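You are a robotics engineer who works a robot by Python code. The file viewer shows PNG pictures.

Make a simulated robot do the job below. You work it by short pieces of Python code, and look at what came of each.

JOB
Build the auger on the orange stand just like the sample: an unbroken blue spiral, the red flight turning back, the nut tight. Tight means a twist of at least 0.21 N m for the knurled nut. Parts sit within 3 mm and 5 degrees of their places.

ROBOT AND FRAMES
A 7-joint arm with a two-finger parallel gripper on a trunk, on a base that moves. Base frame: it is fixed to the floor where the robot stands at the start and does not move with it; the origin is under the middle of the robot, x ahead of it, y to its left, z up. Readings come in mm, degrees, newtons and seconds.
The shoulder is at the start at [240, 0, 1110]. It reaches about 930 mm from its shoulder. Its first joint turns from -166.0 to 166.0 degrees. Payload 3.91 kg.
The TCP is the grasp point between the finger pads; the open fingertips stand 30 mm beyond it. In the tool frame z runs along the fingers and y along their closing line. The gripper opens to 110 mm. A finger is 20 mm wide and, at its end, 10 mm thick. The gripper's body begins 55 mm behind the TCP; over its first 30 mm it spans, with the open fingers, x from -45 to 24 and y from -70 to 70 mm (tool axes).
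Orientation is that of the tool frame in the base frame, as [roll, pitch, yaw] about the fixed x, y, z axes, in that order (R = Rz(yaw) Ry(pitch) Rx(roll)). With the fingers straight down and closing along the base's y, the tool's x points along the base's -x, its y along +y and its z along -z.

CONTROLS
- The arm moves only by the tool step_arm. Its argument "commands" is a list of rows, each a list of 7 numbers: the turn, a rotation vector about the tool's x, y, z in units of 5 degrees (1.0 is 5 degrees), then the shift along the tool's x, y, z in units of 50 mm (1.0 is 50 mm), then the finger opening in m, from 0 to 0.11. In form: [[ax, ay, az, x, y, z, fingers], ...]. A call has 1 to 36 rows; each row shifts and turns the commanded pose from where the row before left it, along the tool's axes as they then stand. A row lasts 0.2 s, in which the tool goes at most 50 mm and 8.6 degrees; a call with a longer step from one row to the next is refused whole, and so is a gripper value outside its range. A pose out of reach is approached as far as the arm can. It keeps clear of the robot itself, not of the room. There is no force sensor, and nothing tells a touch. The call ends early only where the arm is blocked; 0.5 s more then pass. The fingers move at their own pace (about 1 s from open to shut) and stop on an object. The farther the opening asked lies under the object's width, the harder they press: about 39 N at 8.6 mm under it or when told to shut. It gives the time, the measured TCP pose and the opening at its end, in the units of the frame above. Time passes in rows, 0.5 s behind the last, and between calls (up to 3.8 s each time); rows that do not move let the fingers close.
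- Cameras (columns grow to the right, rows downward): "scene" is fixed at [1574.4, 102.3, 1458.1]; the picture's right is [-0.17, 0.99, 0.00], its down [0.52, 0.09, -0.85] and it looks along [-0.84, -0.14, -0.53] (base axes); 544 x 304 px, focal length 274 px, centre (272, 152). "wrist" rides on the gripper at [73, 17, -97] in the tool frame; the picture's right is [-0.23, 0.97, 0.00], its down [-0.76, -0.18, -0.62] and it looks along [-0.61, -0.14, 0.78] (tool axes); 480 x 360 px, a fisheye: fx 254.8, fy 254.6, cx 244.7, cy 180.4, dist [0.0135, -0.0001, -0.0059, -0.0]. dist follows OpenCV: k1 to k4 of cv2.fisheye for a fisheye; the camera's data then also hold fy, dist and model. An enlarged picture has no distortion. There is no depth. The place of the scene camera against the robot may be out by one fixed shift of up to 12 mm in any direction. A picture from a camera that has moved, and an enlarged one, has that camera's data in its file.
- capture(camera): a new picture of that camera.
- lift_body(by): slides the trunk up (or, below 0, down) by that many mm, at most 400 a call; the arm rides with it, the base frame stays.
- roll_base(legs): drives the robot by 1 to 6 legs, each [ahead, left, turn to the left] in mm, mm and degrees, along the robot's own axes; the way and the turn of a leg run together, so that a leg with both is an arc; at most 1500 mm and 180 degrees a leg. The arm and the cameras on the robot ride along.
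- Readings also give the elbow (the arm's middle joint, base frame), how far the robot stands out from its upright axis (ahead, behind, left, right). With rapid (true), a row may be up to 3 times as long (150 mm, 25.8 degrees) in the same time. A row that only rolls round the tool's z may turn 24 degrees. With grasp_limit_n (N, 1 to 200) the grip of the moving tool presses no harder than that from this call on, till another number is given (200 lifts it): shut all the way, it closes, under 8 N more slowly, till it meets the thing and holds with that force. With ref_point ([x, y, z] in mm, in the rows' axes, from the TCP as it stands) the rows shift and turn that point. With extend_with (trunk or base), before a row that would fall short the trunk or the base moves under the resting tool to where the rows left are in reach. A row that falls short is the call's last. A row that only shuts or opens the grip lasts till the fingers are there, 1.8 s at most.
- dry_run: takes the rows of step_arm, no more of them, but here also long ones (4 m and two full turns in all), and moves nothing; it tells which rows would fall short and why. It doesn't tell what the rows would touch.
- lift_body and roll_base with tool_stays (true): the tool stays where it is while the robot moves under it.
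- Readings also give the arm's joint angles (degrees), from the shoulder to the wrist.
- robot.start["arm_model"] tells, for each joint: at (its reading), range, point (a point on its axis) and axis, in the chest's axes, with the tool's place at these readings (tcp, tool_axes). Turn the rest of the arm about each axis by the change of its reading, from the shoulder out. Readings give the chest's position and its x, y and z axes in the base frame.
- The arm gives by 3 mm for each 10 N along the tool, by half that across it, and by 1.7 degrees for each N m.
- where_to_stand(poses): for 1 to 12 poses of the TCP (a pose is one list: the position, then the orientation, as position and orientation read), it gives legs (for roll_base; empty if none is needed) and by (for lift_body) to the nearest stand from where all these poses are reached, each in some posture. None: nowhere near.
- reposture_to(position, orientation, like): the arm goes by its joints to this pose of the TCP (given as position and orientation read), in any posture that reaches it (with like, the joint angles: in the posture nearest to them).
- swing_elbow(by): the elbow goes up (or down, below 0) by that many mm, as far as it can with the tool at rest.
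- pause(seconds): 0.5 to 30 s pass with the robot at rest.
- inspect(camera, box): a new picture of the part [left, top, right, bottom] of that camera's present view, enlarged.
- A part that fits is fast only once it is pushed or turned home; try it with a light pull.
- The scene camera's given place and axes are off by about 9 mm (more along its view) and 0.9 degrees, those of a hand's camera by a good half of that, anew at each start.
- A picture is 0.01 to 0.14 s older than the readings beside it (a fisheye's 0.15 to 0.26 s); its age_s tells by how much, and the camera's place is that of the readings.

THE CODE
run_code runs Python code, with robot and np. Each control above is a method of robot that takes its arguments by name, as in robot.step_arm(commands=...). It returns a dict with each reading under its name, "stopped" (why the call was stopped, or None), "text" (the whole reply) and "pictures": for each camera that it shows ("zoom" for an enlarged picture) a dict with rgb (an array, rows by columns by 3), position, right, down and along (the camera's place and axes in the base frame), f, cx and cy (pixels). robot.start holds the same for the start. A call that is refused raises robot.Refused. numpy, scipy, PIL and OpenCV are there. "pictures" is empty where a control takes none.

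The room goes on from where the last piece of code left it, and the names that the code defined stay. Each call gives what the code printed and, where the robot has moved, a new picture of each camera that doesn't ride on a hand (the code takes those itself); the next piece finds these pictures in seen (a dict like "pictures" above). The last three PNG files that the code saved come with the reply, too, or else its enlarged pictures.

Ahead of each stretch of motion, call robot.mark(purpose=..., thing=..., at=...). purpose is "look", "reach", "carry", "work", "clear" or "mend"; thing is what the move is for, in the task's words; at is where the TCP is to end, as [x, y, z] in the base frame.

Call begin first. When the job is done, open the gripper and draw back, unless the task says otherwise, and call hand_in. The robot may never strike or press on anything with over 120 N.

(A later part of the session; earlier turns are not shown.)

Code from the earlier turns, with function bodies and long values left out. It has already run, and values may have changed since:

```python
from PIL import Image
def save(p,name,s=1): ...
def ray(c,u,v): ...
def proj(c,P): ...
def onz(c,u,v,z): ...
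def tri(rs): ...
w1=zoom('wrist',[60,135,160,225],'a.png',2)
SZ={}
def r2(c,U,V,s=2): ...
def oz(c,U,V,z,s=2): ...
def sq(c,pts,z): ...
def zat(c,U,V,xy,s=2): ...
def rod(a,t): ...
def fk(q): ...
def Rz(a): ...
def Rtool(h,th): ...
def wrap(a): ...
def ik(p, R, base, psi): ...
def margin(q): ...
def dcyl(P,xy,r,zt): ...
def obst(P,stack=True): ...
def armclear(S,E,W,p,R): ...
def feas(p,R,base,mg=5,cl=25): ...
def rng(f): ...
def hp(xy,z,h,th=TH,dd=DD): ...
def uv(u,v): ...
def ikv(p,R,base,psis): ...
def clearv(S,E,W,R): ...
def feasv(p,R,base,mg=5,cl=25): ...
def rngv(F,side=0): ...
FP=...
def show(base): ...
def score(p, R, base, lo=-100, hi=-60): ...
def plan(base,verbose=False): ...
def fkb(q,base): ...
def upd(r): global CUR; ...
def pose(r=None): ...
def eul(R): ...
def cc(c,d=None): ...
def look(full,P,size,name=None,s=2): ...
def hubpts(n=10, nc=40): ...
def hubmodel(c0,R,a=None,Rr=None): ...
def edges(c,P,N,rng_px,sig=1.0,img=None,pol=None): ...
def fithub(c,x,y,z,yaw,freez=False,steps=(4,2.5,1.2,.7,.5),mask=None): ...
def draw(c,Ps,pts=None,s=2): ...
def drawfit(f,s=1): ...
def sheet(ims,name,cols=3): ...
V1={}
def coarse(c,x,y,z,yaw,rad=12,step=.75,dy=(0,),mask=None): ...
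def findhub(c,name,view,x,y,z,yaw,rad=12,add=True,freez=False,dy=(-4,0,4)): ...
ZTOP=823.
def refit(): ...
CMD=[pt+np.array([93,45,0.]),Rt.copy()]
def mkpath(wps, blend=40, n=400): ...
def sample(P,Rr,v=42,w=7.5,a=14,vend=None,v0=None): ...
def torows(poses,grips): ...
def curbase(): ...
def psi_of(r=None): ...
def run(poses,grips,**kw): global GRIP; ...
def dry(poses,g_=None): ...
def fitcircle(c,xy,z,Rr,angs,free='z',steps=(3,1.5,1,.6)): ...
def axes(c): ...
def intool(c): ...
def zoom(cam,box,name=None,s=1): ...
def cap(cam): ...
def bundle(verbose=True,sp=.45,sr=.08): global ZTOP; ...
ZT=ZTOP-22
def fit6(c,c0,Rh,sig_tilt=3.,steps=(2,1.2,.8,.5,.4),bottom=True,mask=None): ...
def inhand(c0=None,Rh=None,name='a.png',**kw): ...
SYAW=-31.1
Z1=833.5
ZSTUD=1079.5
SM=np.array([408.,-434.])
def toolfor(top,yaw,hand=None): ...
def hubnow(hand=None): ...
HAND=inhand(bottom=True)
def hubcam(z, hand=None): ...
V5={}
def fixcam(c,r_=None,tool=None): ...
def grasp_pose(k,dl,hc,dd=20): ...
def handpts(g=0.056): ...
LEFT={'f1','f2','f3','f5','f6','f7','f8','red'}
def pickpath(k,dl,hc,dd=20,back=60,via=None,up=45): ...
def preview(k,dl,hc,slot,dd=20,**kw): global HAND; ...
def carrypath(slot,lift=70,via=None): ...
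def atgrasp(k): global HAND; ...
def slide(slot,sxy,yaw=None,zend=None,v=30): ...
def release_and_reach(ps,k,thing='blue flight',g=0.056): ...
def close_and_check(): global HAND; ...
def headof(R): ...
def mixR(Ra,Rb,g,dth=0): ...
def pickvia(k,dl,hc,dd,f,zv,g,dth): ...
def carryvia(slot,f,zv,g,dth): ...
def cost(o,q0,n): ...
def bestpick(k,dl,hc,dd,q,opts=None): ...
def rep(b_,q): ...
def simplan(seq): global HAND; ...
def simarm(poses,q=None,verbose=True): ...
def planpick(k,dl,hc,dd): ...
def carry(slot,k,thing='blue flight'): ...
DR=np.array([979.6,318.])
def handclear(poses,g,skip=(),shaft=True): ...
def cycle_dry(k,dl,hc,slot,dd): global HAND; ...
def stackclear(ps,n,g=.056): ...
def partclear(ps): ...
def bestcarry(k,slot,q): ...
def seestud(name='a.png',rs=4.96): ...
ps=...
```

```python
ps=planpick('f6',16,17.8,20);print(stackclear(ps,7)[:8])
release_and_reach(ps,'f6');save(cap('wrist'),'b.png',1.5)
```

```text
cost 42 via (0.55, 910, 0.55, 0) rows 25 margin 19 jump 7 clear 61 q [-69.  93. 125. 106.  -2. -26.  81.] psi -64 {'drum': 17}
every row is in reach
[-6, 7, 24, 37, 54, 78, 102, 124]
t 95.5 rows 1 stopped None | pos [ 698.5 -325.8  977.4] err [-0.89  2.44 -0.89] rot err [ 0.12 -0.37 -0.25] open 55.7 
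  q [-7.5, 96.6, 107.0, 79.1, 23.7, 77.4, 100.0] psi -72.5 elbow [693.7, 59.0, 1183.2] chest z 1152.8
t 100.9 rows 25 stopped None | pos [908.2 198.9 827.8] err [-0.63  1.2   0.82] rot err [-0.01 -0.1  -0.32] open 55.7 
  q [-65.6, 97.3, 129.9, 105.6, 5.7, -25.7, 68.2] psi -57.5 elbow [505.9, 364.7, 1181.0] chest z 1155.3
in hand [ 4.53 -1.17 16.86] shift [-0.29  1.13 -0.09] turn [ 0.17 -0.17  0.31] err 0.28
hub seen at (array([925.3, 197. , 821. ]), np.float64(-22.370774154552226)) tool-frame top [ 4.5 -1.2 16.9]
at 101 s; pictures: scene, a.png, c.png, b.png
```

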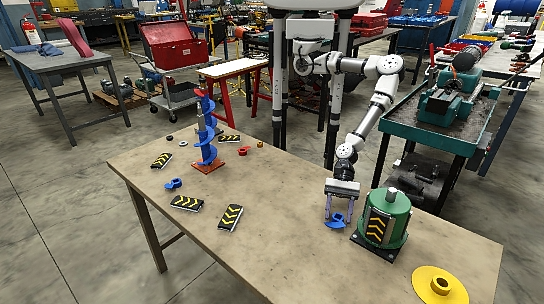

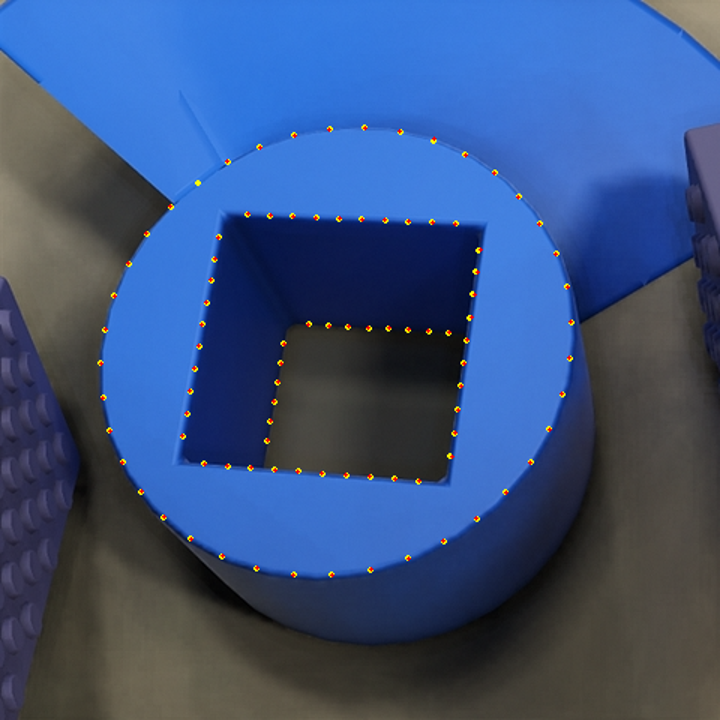

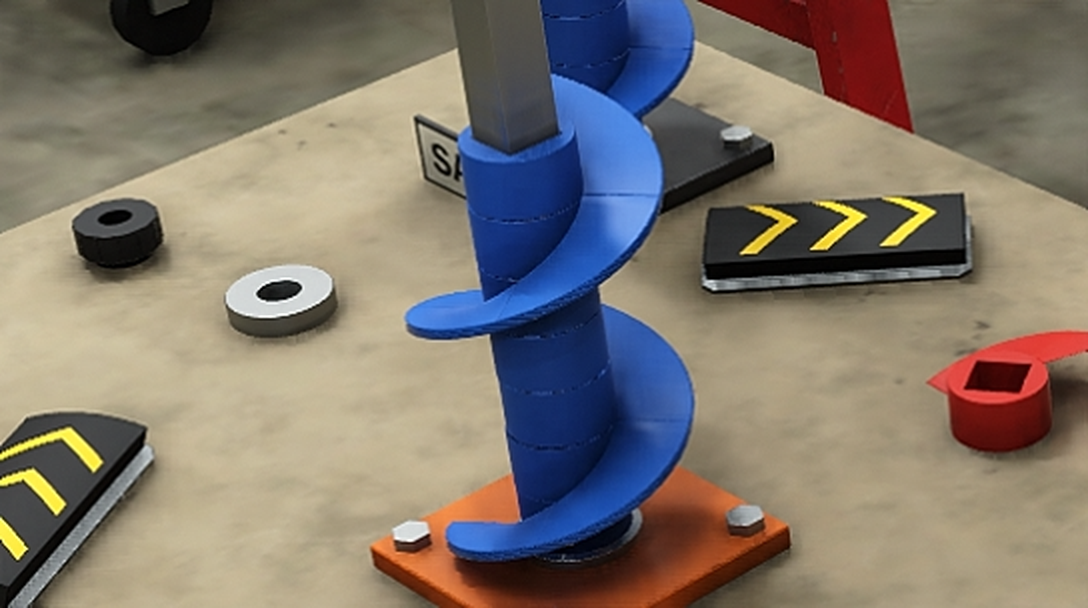

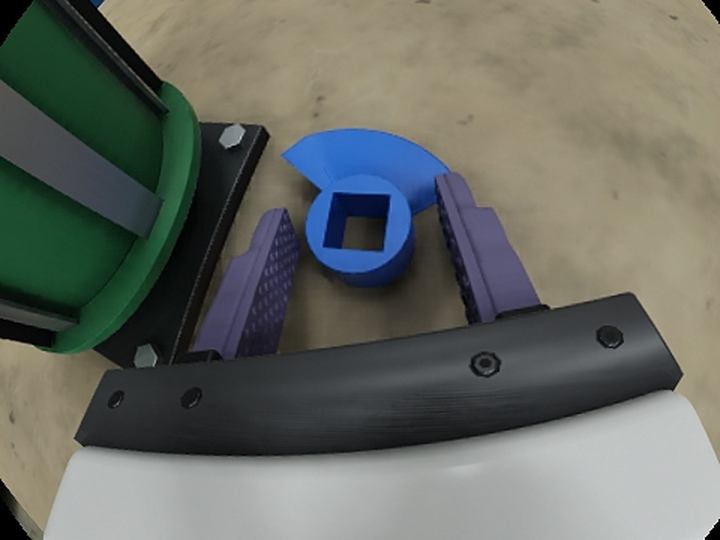

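```python
ST=np.array([683.,-337.2])
if close_and_check(): sxy=carry(8,'f6');print(sxy)
```

```text
t 102.1 rows 1 stopped None | pos [908.3 198.9 827.9] err [-0.53  1.2   0.92] rot err [-0.01 -0.1  -0.32] open 36.9 
  q [-65.6, 97.4, 129.9, 105.7, 5.6, -25.7, 68.2] psi -57.5 elbow [505.9, 364.7, 1181.0] chest z 1155.3
in hand [ 3.95 -0.17 17.43] shift [ 0.4  -0.93 -0.8 ] turn [-0.1  -0.08  0.21] err 0.33
tilt 0.26
cost 57 via (0.35, 980, 0.3, -10) rows 21 margin 5 jump 9 clear 72 q [-29. 116.  99. 114.  22.  29.  60.] psi -64 {'drum': 27, 'part': 19}
every row is in reach
t 106.7 rows 21 stopped None | pos [ 685.  -320.7 1090.1] err [-2.29  0.53 -2.69] rot err [ 0.3  -0.02  0.14] open 36.9 
  q [-30.2, 109.7, 94.4, 114.3, 34.8, 32.0, 48.5] psi -71.0 elbow [643.3, 187.0, 1272.5] chest z 1153.8
r 5.048 err 0.3 shaft by command z [ 685.2 -336.6 1078.2] by size [ 685.1 -335.6 1080.4] by reading z [ 685.1 -335.5 1080.8]
[ 685.1 -335.9]
at 107 s; pictures: scene, a.png, b.png, c.png
```

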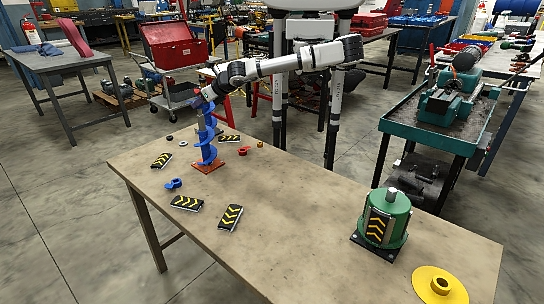

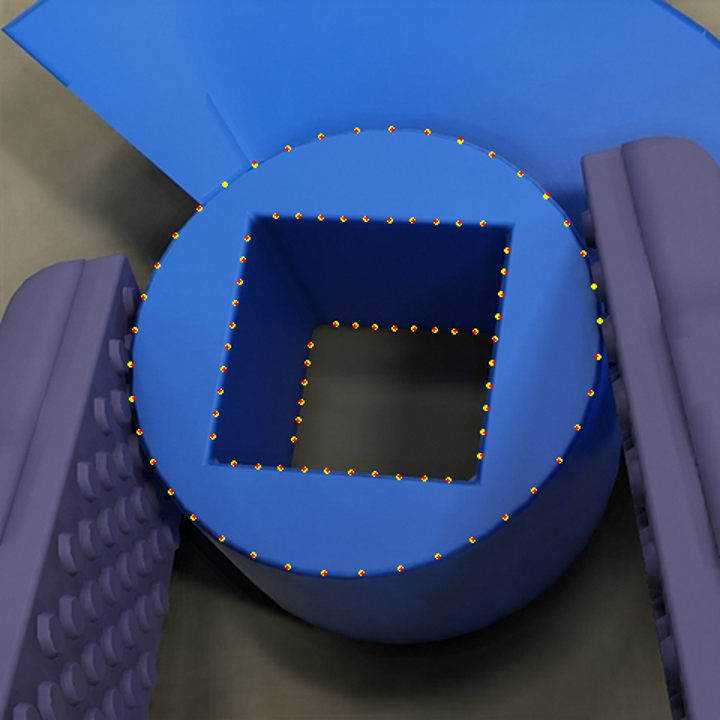

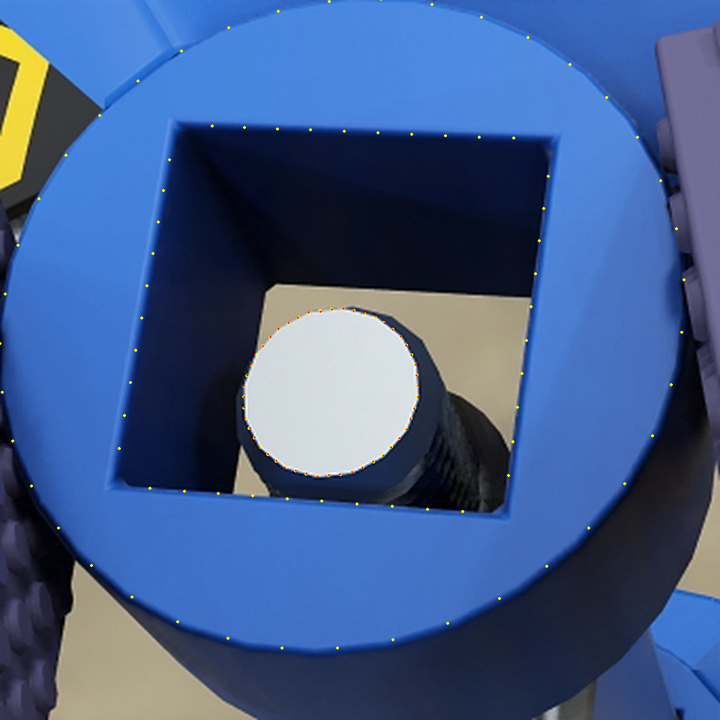

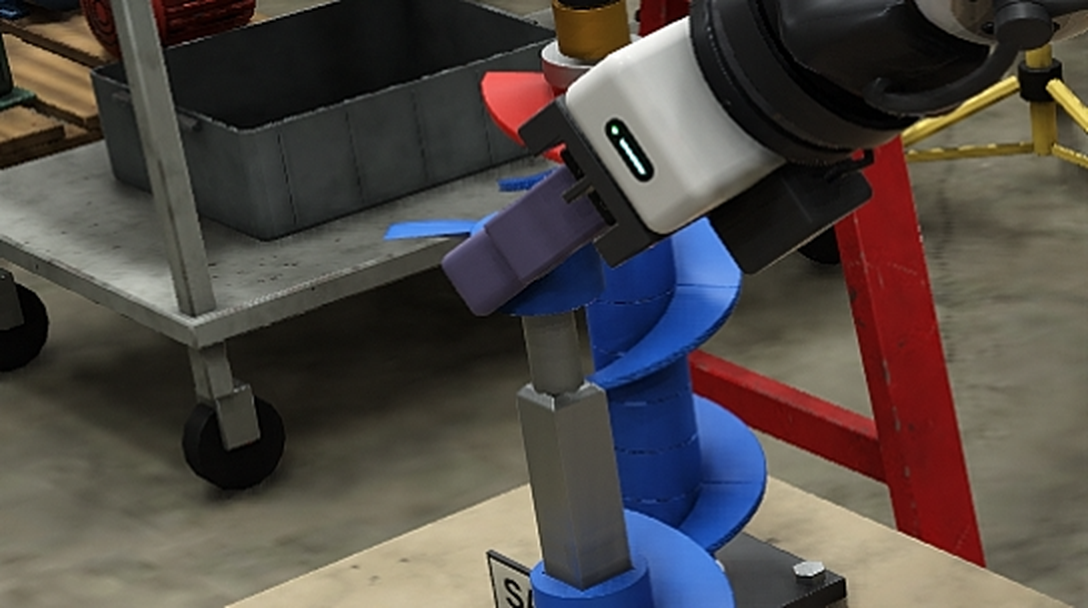

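```python
slide(8,(684.7,-336.3),zend=Z1+22*7+1.2)
W=cap('wrist');save(W,'a.png',1.5)
```

```text
every row is in reach [1079. 1067. 1057. 1051. 1045. 1031. 1013. 1000.  991.  989.]
sim end q [-27.5 102.1 104.4 113.7  40.2  26.   54.1] psi [-72, -72, -72, -72, -72, -72, -72, -72, -72, -72] min margin 15.5 min clear 68.3
t 108.9 rows 10 stopped None | pos [ 686.3 -317.6  995.1] err [-2.69  2.73 -0.39] rot err [0.11 0.03 0.04] open 36.9 
  q [-27.9, 101.8, 104.3, 114.5, 41.5, 25.6, 52.9] psi -72.5 elbow [660.8, 182.4, 1215.4] chest z 1153.9
at 109 s; pictures: scene, b.png, c.png, a.png
```

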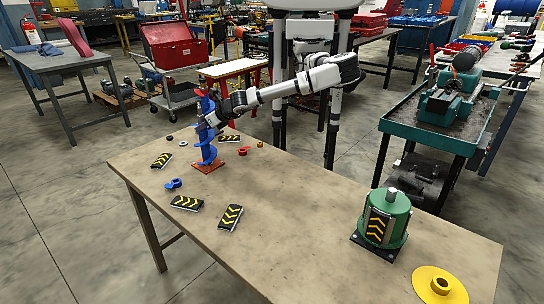

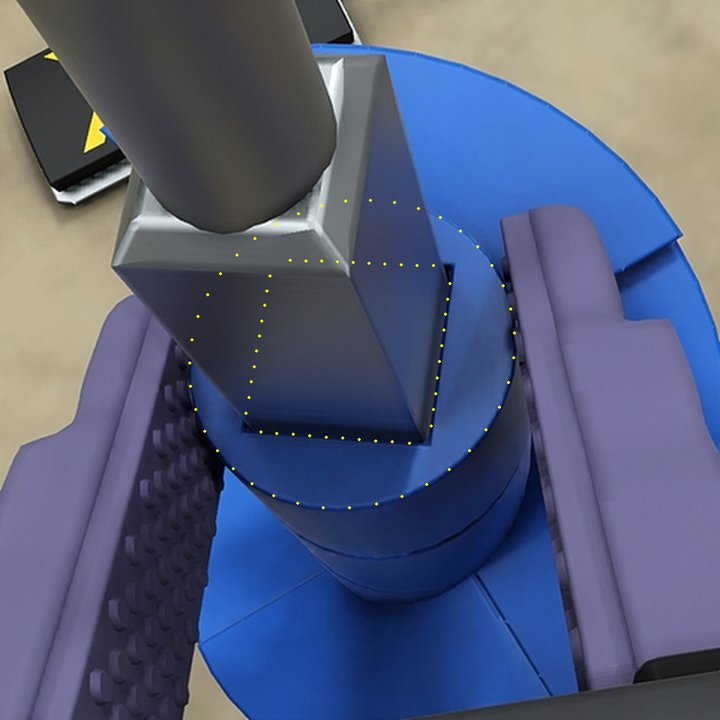

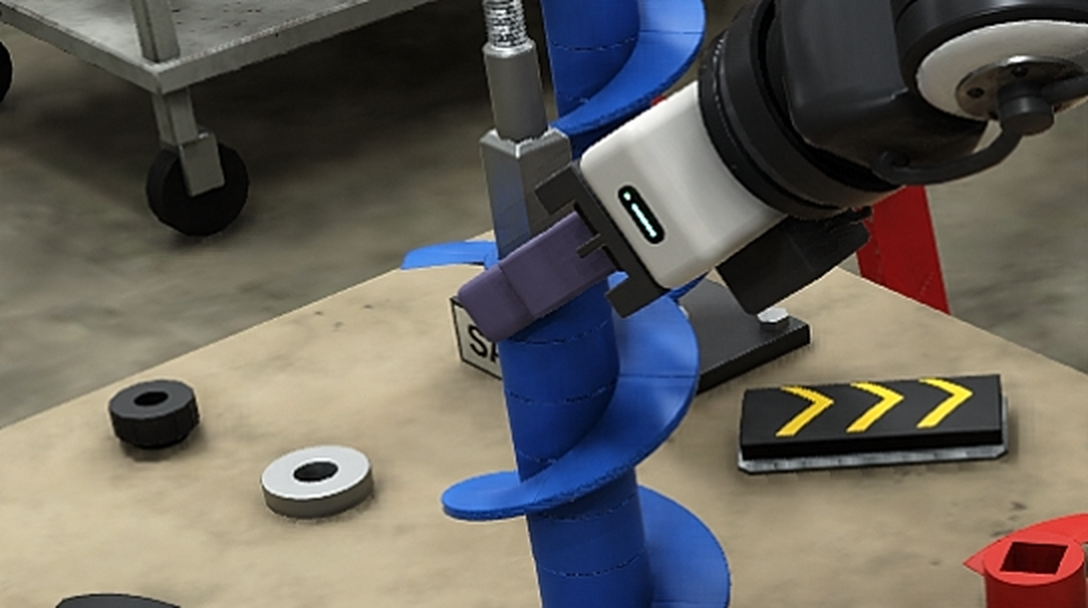

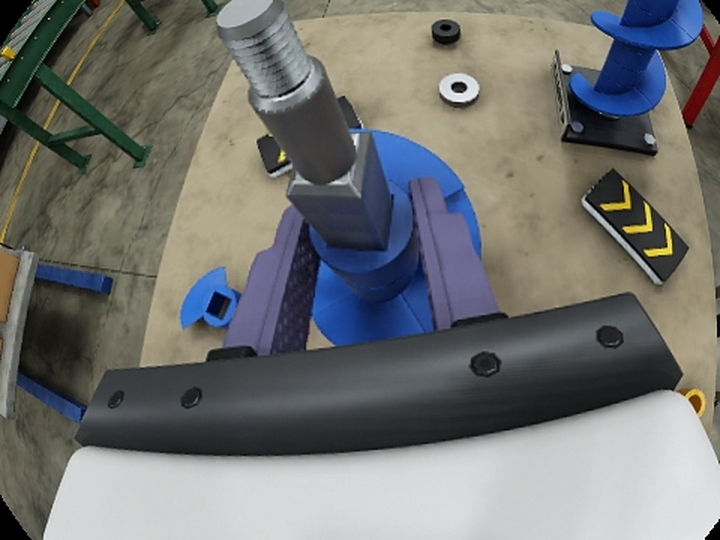

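```python
V9={}
V9['washer']=look(W,[540,-518,803],60);V9['nut']=look(W,[510,-602,810],60);V9['f1']=look(W,[*FP['f1'][:2],815],80)
f=findhub(V9['f1'],'f1','v9',*FP['f1'][:2],ZTOP,FP['f1'][2],rad=6,dy=(0,),add=False);print('f1',f['p'],FP['f1'])
S=cap('scene');SW=look(S,[530,-555,805],100);SS=look(S,[490,-155,805],100)
sheet([Image.fromarray(V9[k]['rgb']).resize((720,720),Image.LANCZOS) for k in ('washer','nut')],'a.png')
save(SW,'b.png',2);save(SS,'c.png',2)
```

```text
f1 [ 834.7 -406.1  -45.9  819.7] (np.float64(834.1717236146162), np.float64(-405.609762657361), np.float64(-45.66248026939136))
at 109 s; pictures: a.png, b.png, c.png
```

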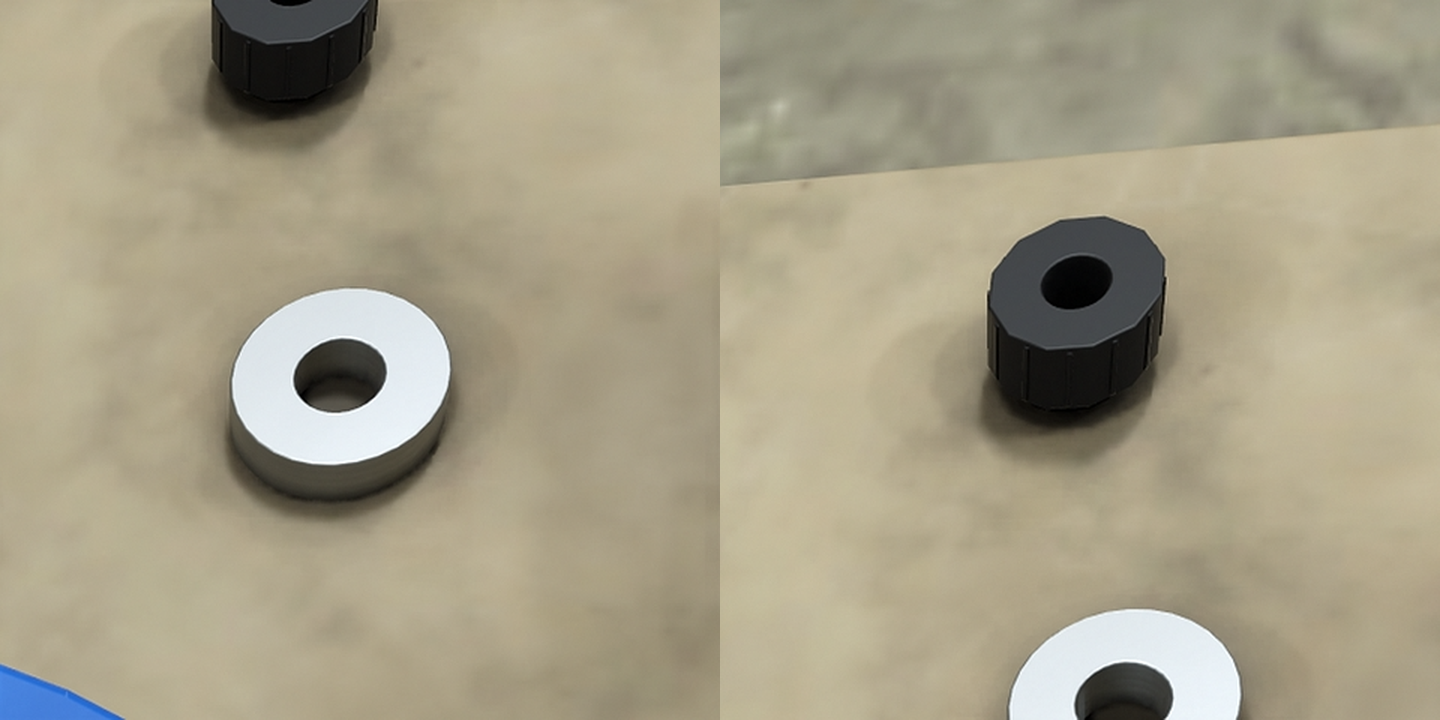

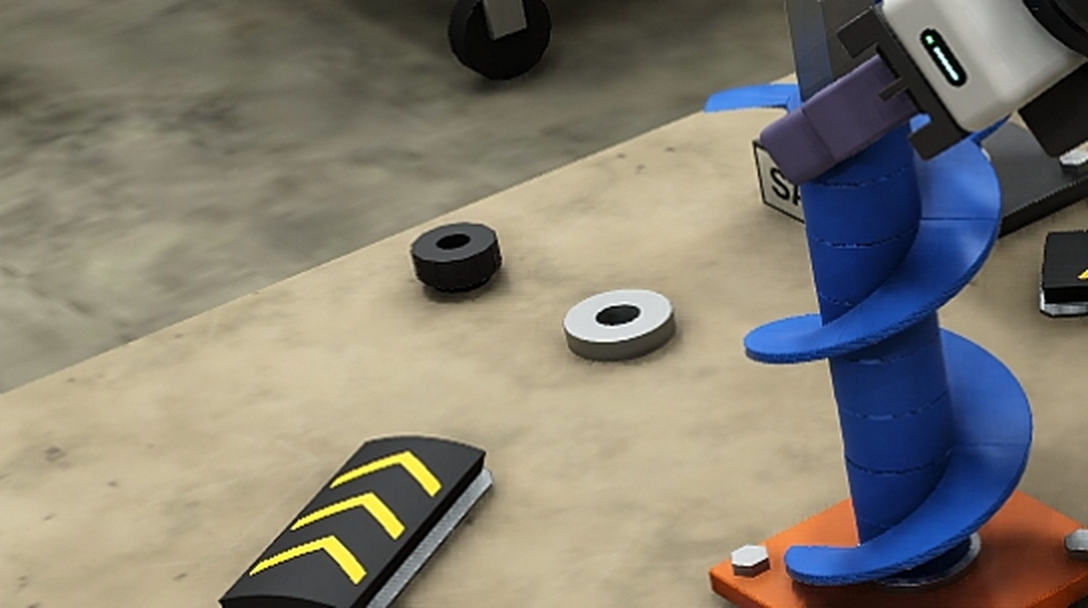

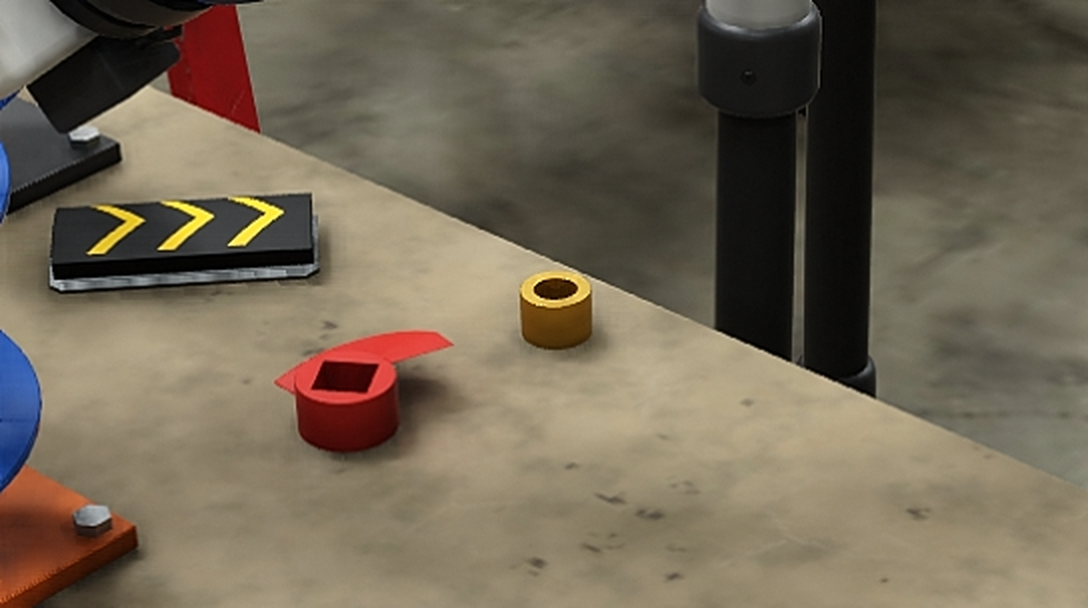

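```python
FULL=np.arange(0,360,7.5)
PW,e=tri([r2(cc(V9['washer']),340,375,1.5),r2(cc(SW),618,315)]);print('washer',PW,e)
PN,e=tri([r2(cc(V9['nut']),1077-720,282,1.5),r2(cc(SW),453,242)]);print('nut',PN,e)
PSL,e=tri([r2(cc(V1['sleeve']),1272-960,1213-960,1),r2(cc(SS),556,289),r2(cc(w1),433,316)]);print('sleeve',PSL,e)
for n,c,P_,rs in (('washer',V9['washer'],PW,(20,8.5)),('nut',V9['nut'],PN,(16.5,6.5)),('sleeve',V1['sleeve'],PSL,(14,8.5))):
    for r_ in rs: print(n,fitcircle(c,P_[:2],P_[2],r_,FULL,'xyr',steps=(2,1,.7))[0].round(2).tolist())
v=cc(V9['washer'])['position']-PW;a0=np.degrees(np.arctan2(v[1],v[0]));print('washer bottom',fitcircle(V9['washer'],PW[:2],ZT,20,a0+np.arange(-50,51,5.),'z')[0])
v=cc(SS)['position']-PSL;a0=np.degrees(np.arctan2(v[1],v[0]));print('sleeve bottom',fitcircle(SS,PSL[:2],ZT,14,a0+np.arange(-50,51,5.),'z')[0])
kt=cc(SZ['top']);print('sample',tri([r2(kt,510,106),r2(cc(V5['sample']),637,519)]))
def obst(P,stack=True):
    return np.minimum.reduce([dcyl(P,ST,12,1082),dcyl(P,ST,45,1032),dcyl(P,SM,45,1032),dcyl(P,SM,20,1085),dcyl(P,DR,72,955),dcyl(P,DR,15,992)])
def topdown(xy,ztip,h): return np.array([xy[0],xy[1],ztip+30.]),Rtool(h,0)
OFFS=np.array([0.,-.8])
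for h in (-31,-211):
    pg,Rg=topdown(np.array(FP['f1'][:2])+OFFS,ZTOP-11,h)
    a_=CMD[0]-60*CMD[1][:,2]
    for vx in ((800,-270,1000),(820,-280,960)):
        ps=sample(*mkpath([(a_,CMD[1]),(np.array(vx,float),mixR(CMD[1],Rg,.5)),(pg+[10,10,70],Rg),(pg+[0,0,30],Rg),(pg,Rg)],blend=28),vend=3)
        print(h,len(ps),handclear(ps,.056,skip=('f1',)),stackclear(ps,8));o=simarm(ps);print(dry(ps))
```

```text
washer [ 538.3 -517.5  808.3] [np.float64(0.13902812679630192), np.float64(0.1390281267962455)]
nut [ 504.7 -603.7  815.9] [np.float64(0.08104824434474543), np.float64(0.0810482443448725)]
sleeve [ 496.1 -148.7  817.3] [np.float64(0.1668069722820844), np.float64(0.13395664334367735), np.float64(0.26129585914205655)]
washer [538.41, -517.77, 808.27, 20.56]
washer [538.42, -517.78, 808.27, 8.69]
nut [504.79, -603.94, 815.94, 16.39]
nut [504.81, -603.91, 815.94, 6.64]
sleeve [496.47, -148.89, 817.35, 13.65]
sleeve [496.45, -148.9, 817.35, 8.72]
washer bottom [ 538.3 -517.5  796.9   20. ]
sleeve bottom [ 496.1 -148.7  798.3   14. ]
sample (array([ 399.2, -435.9, 1080.5]), [np.float64(0.077569540518416), np.float64(0.07756954051882066)])
-31 18 {'shaft': 13, 'table': 11} [-11, 1, 15, 13, 11, 15, 21, 35, 43, 42, 31, 27, 43, 60, 73, 74, 74, 74]
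sim end q [ 26.7  99.8 140.9  48.8  44.5  62.4 -28. ] psi [-73, -74, -72, -67, -62, -57, -52, -50, -48, -46, -43, -41, -40, -39, -39, -39, -39, -39] min margin 1.2 min clear 17.3
every row is in reach
-31 17 {'shaft': 13, 'table': 11} [-10, 3, 10, 6, 2, 18, 37, 49, 39, 27, 29, 43, 60, 72, 74, 74, 74]
sim end q [ 28.4 101.  145.8  48.8  39.1  61.  -26.3] psi [-73, -74, -71, -65, -59, -54, -49, -44, -40, -37, -34, -32, -31, -32, -33, -34, -34] min margin 1.0 min clear 15.0
every row is in reach
-211 21 {'shaft': 13, 'table': 11} [-11, 2, 16, 18, 19, 22, 31, 42, 55, 62, 66, 67, 71, 76, 66, 54, 47, 39, 25, 23, 23]
sim end q [ 19.3  90.  112.9  48.8  74.5  73.  145.2] psi [-73, -74, -76, -77, -78, -78, -78, -78, -78, -77, -76, -75, -74, -73, -72, -71, -70, -69, -69, -69, -69] min margin 22.0 min clear 12.5
every row is in reach
-211 21 {'shaft': 13, 'table': 11} [-11, 2, 13, 14, 10, 21, 33, 47, 62, 76, 82, 83, 77, 67, 58, 51, 46, 39, 25, 23, 23]
sim end q [ 19.3  90.  112.9  48.8  74.5  73.  145.2] psi [-73, -74, -76, -77, -78, -78, -78, -78, -78, -77, -76, -75, -74, -73, -72, -71, -70, -69, -69, -69, -69] min margin 22.0 min clear 12.5
every row is in reach
at 109 s; pictures: scene
```

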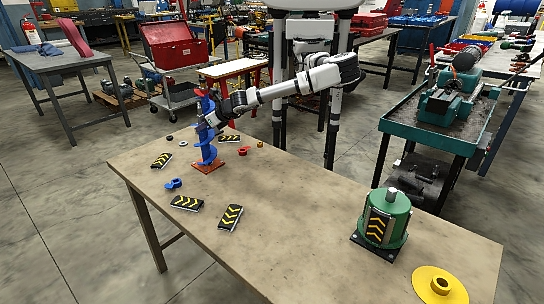

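```python
SM=np.array([399.2,-435.9])
pg,Rg=topdown(np.array(FP['f1'][:2])+OFFS,ZTOP-11,-211)
a_=CMD[0]-65*CMD[1][:,2]
ps=sample(*mkpath([(a_,CMD[1]),(np.array([810,-262,1000.]),mixR(CMD[1],Rg,.5)),(pg+[10,10,70],Rg),(pg+[0,0,30],Rg),(pg,Rg)],blend=25),vend=3)
print(stackclear(ps,8));o=simarm(ps);t=dry(ps);print(t);assert t.startswith('every')
release_and_reach(ps,'f1');S=cap('scene');_=look(S,[730,-340,990],330,'b.png')
```

```text
[-11, 3, 21, 23, 25, 29, 38, 51, 64, 73, 76, 75, 77, 80, 69, 56, 48, 40, 24, 23, 23]
sim end q [ 19.2  89.6 112.   48.8  75.4  73.4 145.1] psi [-73, -74, -76, -77, -78, -78, -78, -78, -78, -78, -77, -76, -75, -74, -73, -72, -71, -70, -70, -70, -70] min margin 22.0 min clear 12.3
every row is in reach
t 109.7 rows 1 stopped None | pos [ 686.3 -318.1  992.8] err [-2.69  2.23 -2.69] rot err [-0.1   0.03 -0.38] open 55.7 
  q [-28.0, 101.3, 104.2, 114.3, 41.6, 26.2, 53.5] psi -73.0 elbow [663.6, 182.7, 1213.2] chest z 1153.8
t 114.3 rows 21 stopped None | pos [ 833.2 -405.5  836.1] err [-0.97  0.91 -2.61] rot err [ 0.46  0.19 -0.4 ] open 55.7 
  q [18.6, 88.6, 110.0, 49.7, 78.0, 74.4, 144.4] psi -72.5 elbow [662.5, -100.4, 1136.0] chest z 1154.9
in hand [ 0.26  1.35 20.65] shift [-0.59  1.25 -3.05] turn [-0.12 -0.8   0.07] err 0.56
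hub seen at (array([ 834.6, -405.1,  818.1]), np.float64(-45.591653289685894)) tool-frame top [ 0.3  1.4 20.6]
at 114 s; pictures: scene, a.png, c.png, b.png
```

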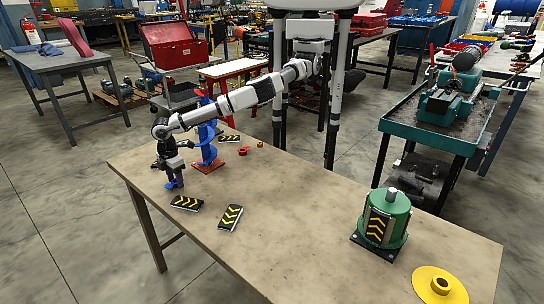

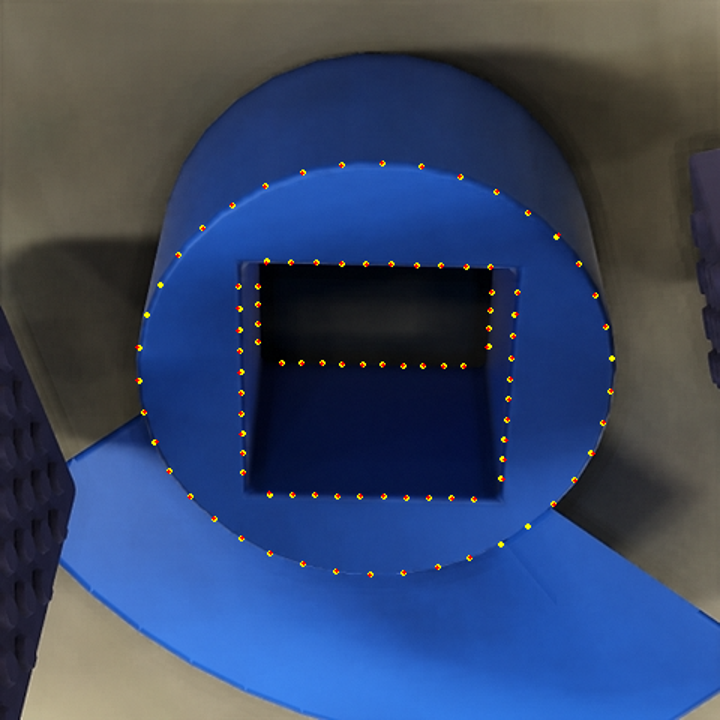

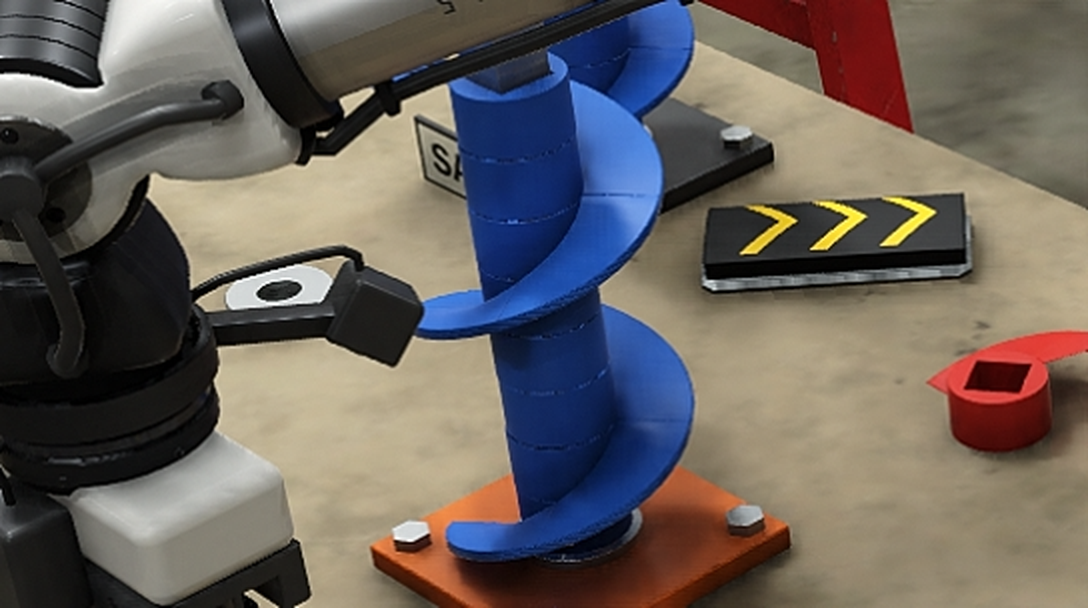

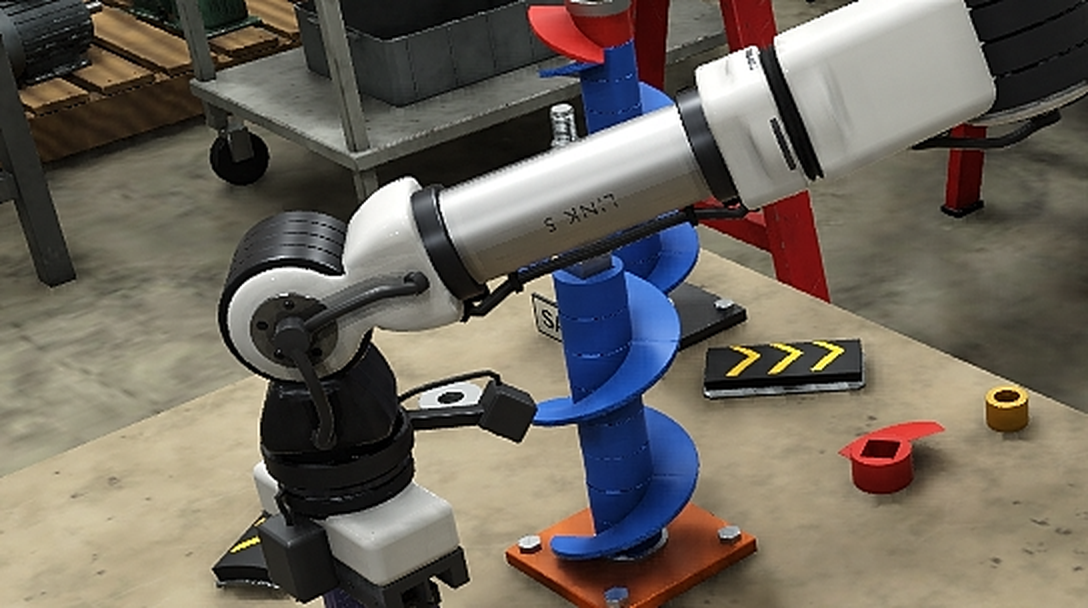

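```python
ok=close_and_check()
def toppath(yaw,zclear,zstop,ztop_mid=1040,r0=70):
    p0_,y0=hubnow();y1=yaw;u=(p0_[:2]-ST)/np.linalg.norm(p0_[:2]-ST)
    wps=[toolfor([*p0_[:2],900],y0),toolfor([*(p0_[:2]-u*10),ztop_mid],y0+(y1-y0)*.55),toolfor([*(ST+u*r0),zclear+12],y0+(y1-y0)*.95),toolfor([*ST,zclear+8],y1),toolfor([*ST,zclear-8],y1),toolfor([*ST,zstop],y1)]
    return sample(*mkpath(wps,blend=16),vend=3)
c_=toppath(SYAW,1115.5,1086);print(len(c_),handclear(c_,.037,skip=('f1',)),stackclear(c_,8,.037),partclear(c_));o=simarm(c_)
print(dry(c_+[toolfor([*ST,1011],SYAW)],0.))
```

```text
t 115.8 rows 1 stopped None | pos [ 832.9 -405.6  836.6] err [-1.27  0.81 -2.11] rot err [ 0.22 -0.02 -0.3 ] open 36.8 
  q [18.4, 88.7, 109.9, 50.1, 78.0, 74.1, 144.3] psi -72.5 elbow [663.0, -100.0, 1132.4] chest z 1155.0
in hand [ 0.37  0.01 15.89] shift [ 0.3  -1.34  4.75] turn [-0.15  0.01  0.56] err 0.66
tilt 0.84
13 {'shaft': 7, 'table': 23} [23, 23, 40, 65, 101, 105, 101, 102, 119, 124, 117, 94, 84] 19.24699136054437
sim end q [ -2.1 117.8  93.1  94.5  62.2  85.4 106.7] psi [-72, -72, -72, -72, -72, -72, -71, -70, -69, -68, -67, -67, -67] min margin 4.2 min clear 20.1
every row is in reach
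at 116 s; pictures: scene, a.png
```

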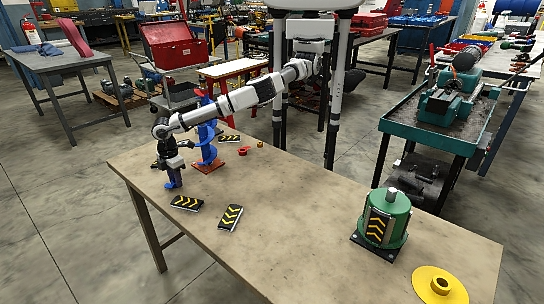

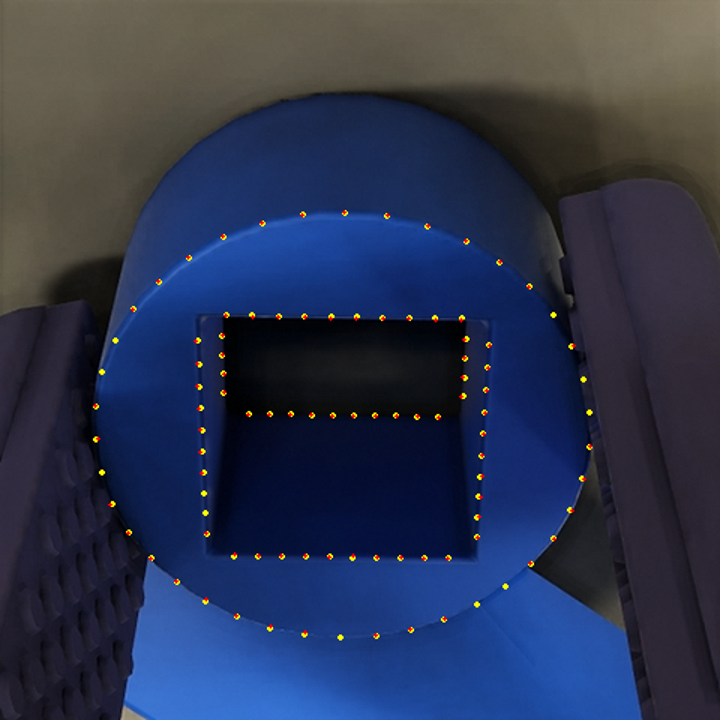

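```python
hs=HAND;h2=inhand()
assert np.linalg.norm(h2[0]-hs[0])<1.2
c_=toppath(SYAW,1118,1089)
robot.mark(purpose='carry',thing='blue flight',at=toolfor([*ST,1014],SYAW)[0].tolist())
r=run(c_,0.0);LEFT.discard('f1')
```

```text
in hand [ 0.24 -0.06 16.2 ] shift [ 0.13 -0.03 -0.31] turn [-0.18 -0.48 -0.14] err 0.64
t 118.9 rows 13 stopped None | pos [ 682.2 -335.5 1102.7] err [-1.21  1.89 -2.19] rot err [ 0.18  0.17 -0.53] open 36.8 
  q [-2.0, 110.4, 86.0, 94.4, 68.9, 92.6, 104.1] psi -77.5 elbow [671.6, 22.3, 1282.1] chest z 1152.7
at 119 s; pictures: scene, a.png
```

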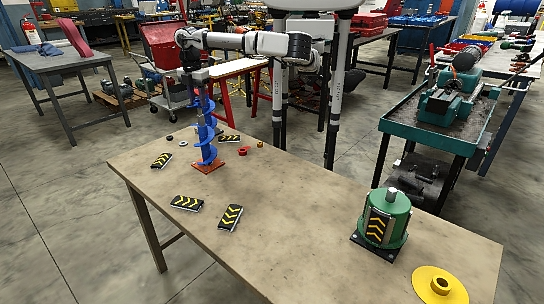

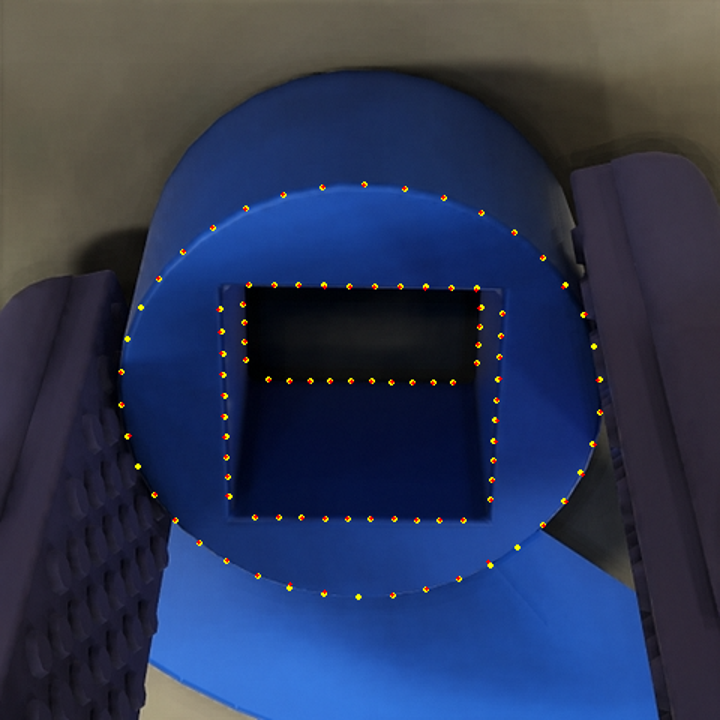

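```python
ZEFF=1081
HAND=inhand(name='b.png',bottom=False,sig_tilt=.02,steps=(1,.6,.4))
sxy=seestud();S=cap('scene');_=look(S,[*ST,1080],100,'c.png')
```

```text
in hand [ 0.53 -0.02 15.79] shift [-0.15 -0.07  0.1 ] turn [0.   0.   0.05] err 0.4
r 4.967 err 0.3 shaft by command z [ 684.7 -336.8 1081. ] by size [ 684.6 -336.7 1081.2] by reading z [ 683.3 -336.  1083.6]
at 119 s; pictures: b.png, a.png, c.png
```

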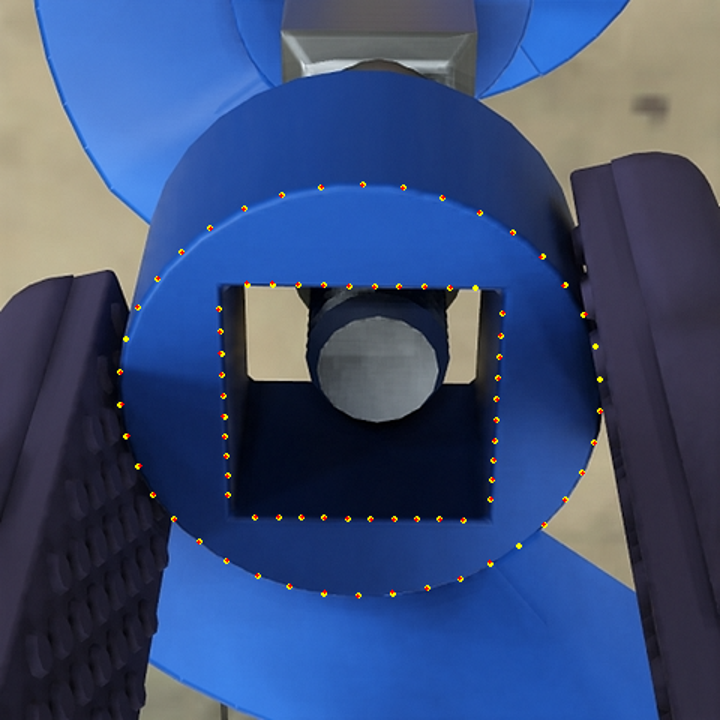

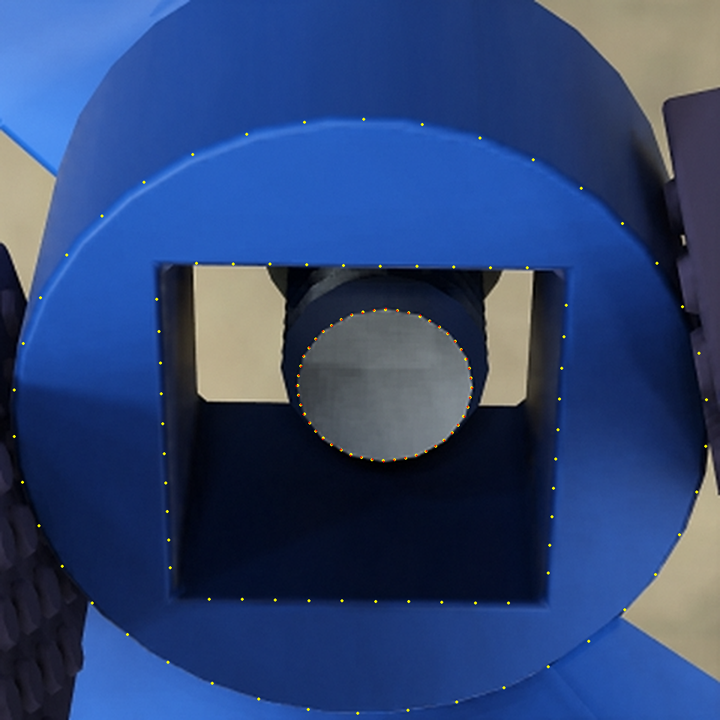

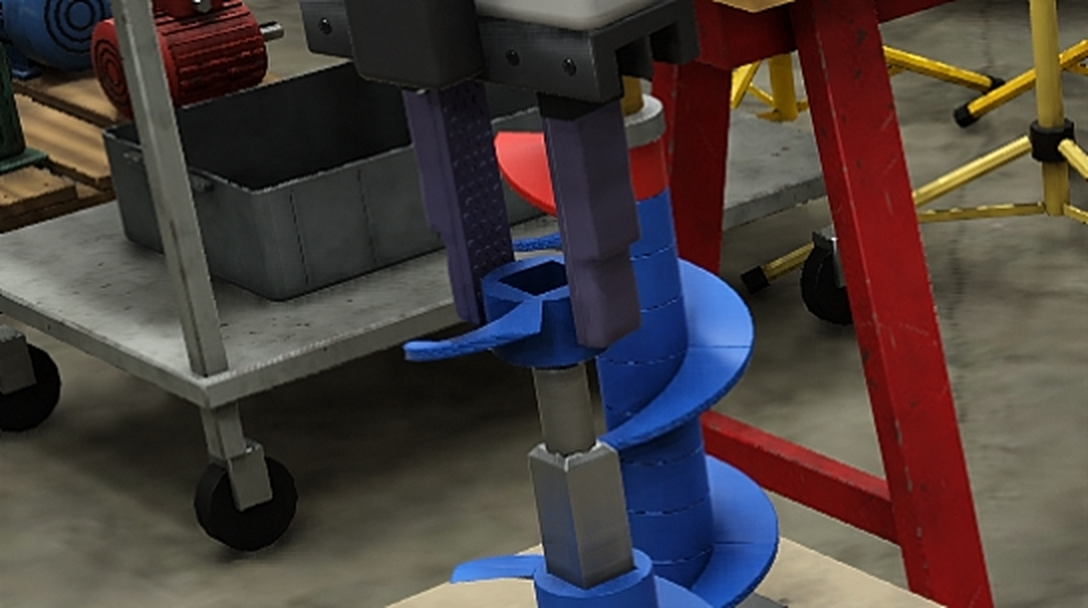

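```python
slide(9,(684.4,-336.6),zend=1014.)
```

```text
every row is in reach [1082. 1070. 1057. 1051. 1045. 1031. 1020. 1014.]
sim end q [ -2.2 105.7  91.7  97.8  74.5  86.5 102.3] psi [-77, -77, -77, -77, -77, -77, -77, -77] min margin 13.7 min clear 37.8
t 121.0 rows 8 stopped None | pos [ 682.9 -335.5 1027.3] err [-2.07  1.31 -2.49] rot err [ 0.18  0.17 -0.48] open 36.8 
  q [-2.3, 105.1, 91.6, 98.1, 74.9, 86.8, 102.5] psi -77.5 elbow [682.3, 21.8, 1246.6] chest z 1152.6
at 121 s; pictures: scene, b.png, c.png
```

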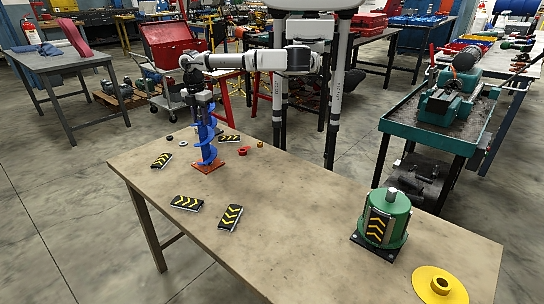

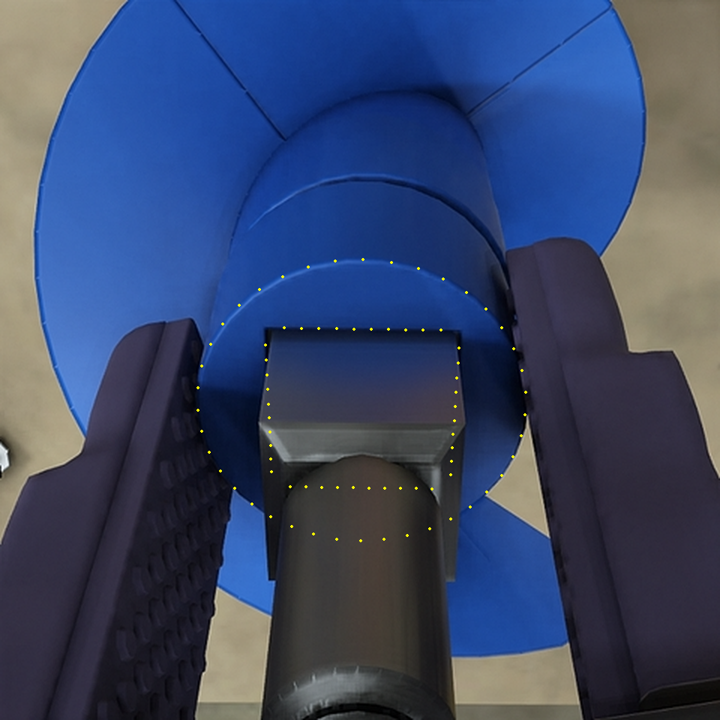

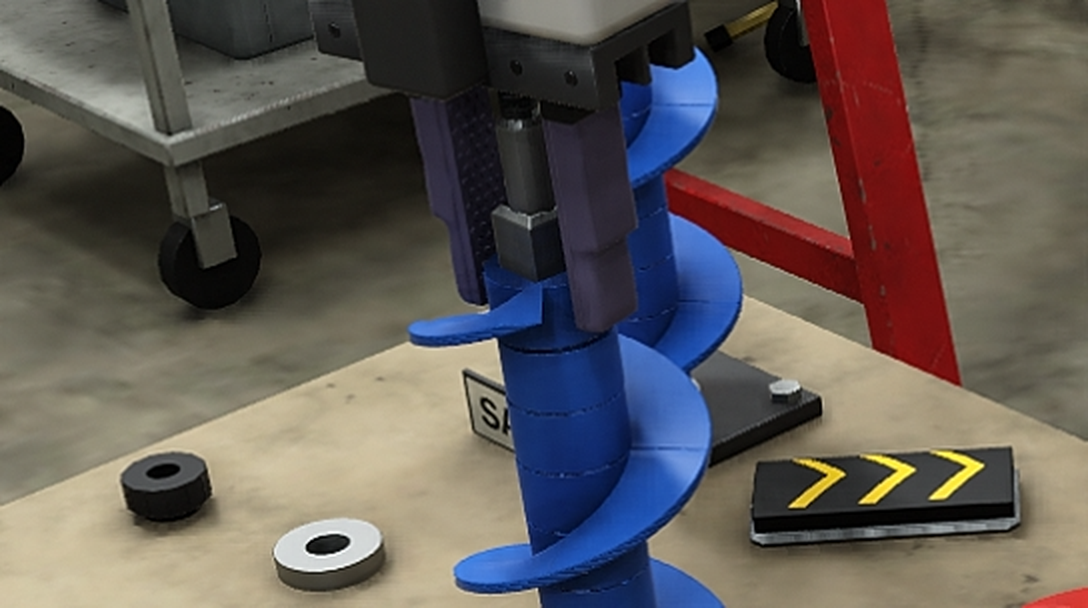

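```python
kt=cc(SZ['top']);kv=cc(V5['sample'])
for n,a_,b_ in [('red high tip',(412,225),(413,616)),('red low tip',(533,318),(360,790))]:
    P_,e=tri([r2(kt,*a_),r2(kv,*b_)]);d_=P_[:2]-SM;print(n,P_,np.round(e,1),'r',np.linalg.norm(d_).round(1),'angle',np.degrees(np.arctan2(d_[1],d_[0])).round(1))
P_=oz(kt,428,335,990)[:2]-SM;print('top blue, left end',np.linalg.norm(P_),np.degrees(np.arctan2(P_[1],P_[0])))
print('sample heights',[zat(kt,*p_,SM+[18.7,8.5*0+6])[2].round(1) for p_ in [(540,243),(545,292),(550,349)]])
# path to the red flight
OFFS=np.array([0.3,-.8]);b=FP['red'][2]
pg,Rg=topdown(np.array(FP['red'][:2])+OFFS,ZTOP-15,b-15-360)
up=np.array([*CMD[0][:2],ZSTUD+30+18])
ps=sample(*mkpath([(up,CMD[1]),(np.array([*(up[:2]*.35+pg[:2]*.65),up[2]+4]),Rg),(np.array([*pg[:2],1030]),Rg),(pg+[0,0,30],Rg),(pg,Rg)],blend=20),vend=3)
print(len(ps),handclear(ps,.056,skip=('red',)),stackclear(ps,9));o=simarm(ps);print(dry(ps))
print([ (p_.round(0)).tolist() for p_,_ in ps])
```

```text
red high tip [ 400.  -483.4 1029.9] [1.2 1.2] r 47.5 angle -89.0
red low tip [ 442.4 -420.  1010.6] [0.5 0.5] r 46.0 angle 20.2
top blue, left end 45.01836589484103 -69.85241128901679
sample heights [np.float64(1031.2), np.float64(1011.2), np.float64(987.5)]
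15 {'shaft': 9, 'table': 7} [1, 25, 62, 88, 90, 93, 77, 76, 87, 67, 63, 63, 63, 63, 63]
sim end q [-14.4  95.3 112.4 129.3 100.4  69.3  77.3] psi [-77, -77, -77, -77, -76, -75, -75, -75, -75, -75, -75, -75, -75, -75, -75] min margin 9.4 min clear 48.8
every row is in reach
[[685.0, -337.0, 1041.0], [685.0, -337.0, 1065.0], [685.0, -337.0, 1102.0], [670.0, -320.0, 1128.0], [644.0, -290.0, 1130.0], [617.0, -260.0, 1128.0], [601.0, -241.0, 1096.0], [588.0, -226.0, 1061.0], [577.0, -214.0, 1024.0], [576.0, -213.0, 983.0], [576.0, -213.0, 943.0], [576.0, -213.0, 902.0], [576.0, -213.0, 867.0], [576.0, -213.0, 844.0], [576.0, -213.0, 835.0]]
at 121 s; pictures: scene
```

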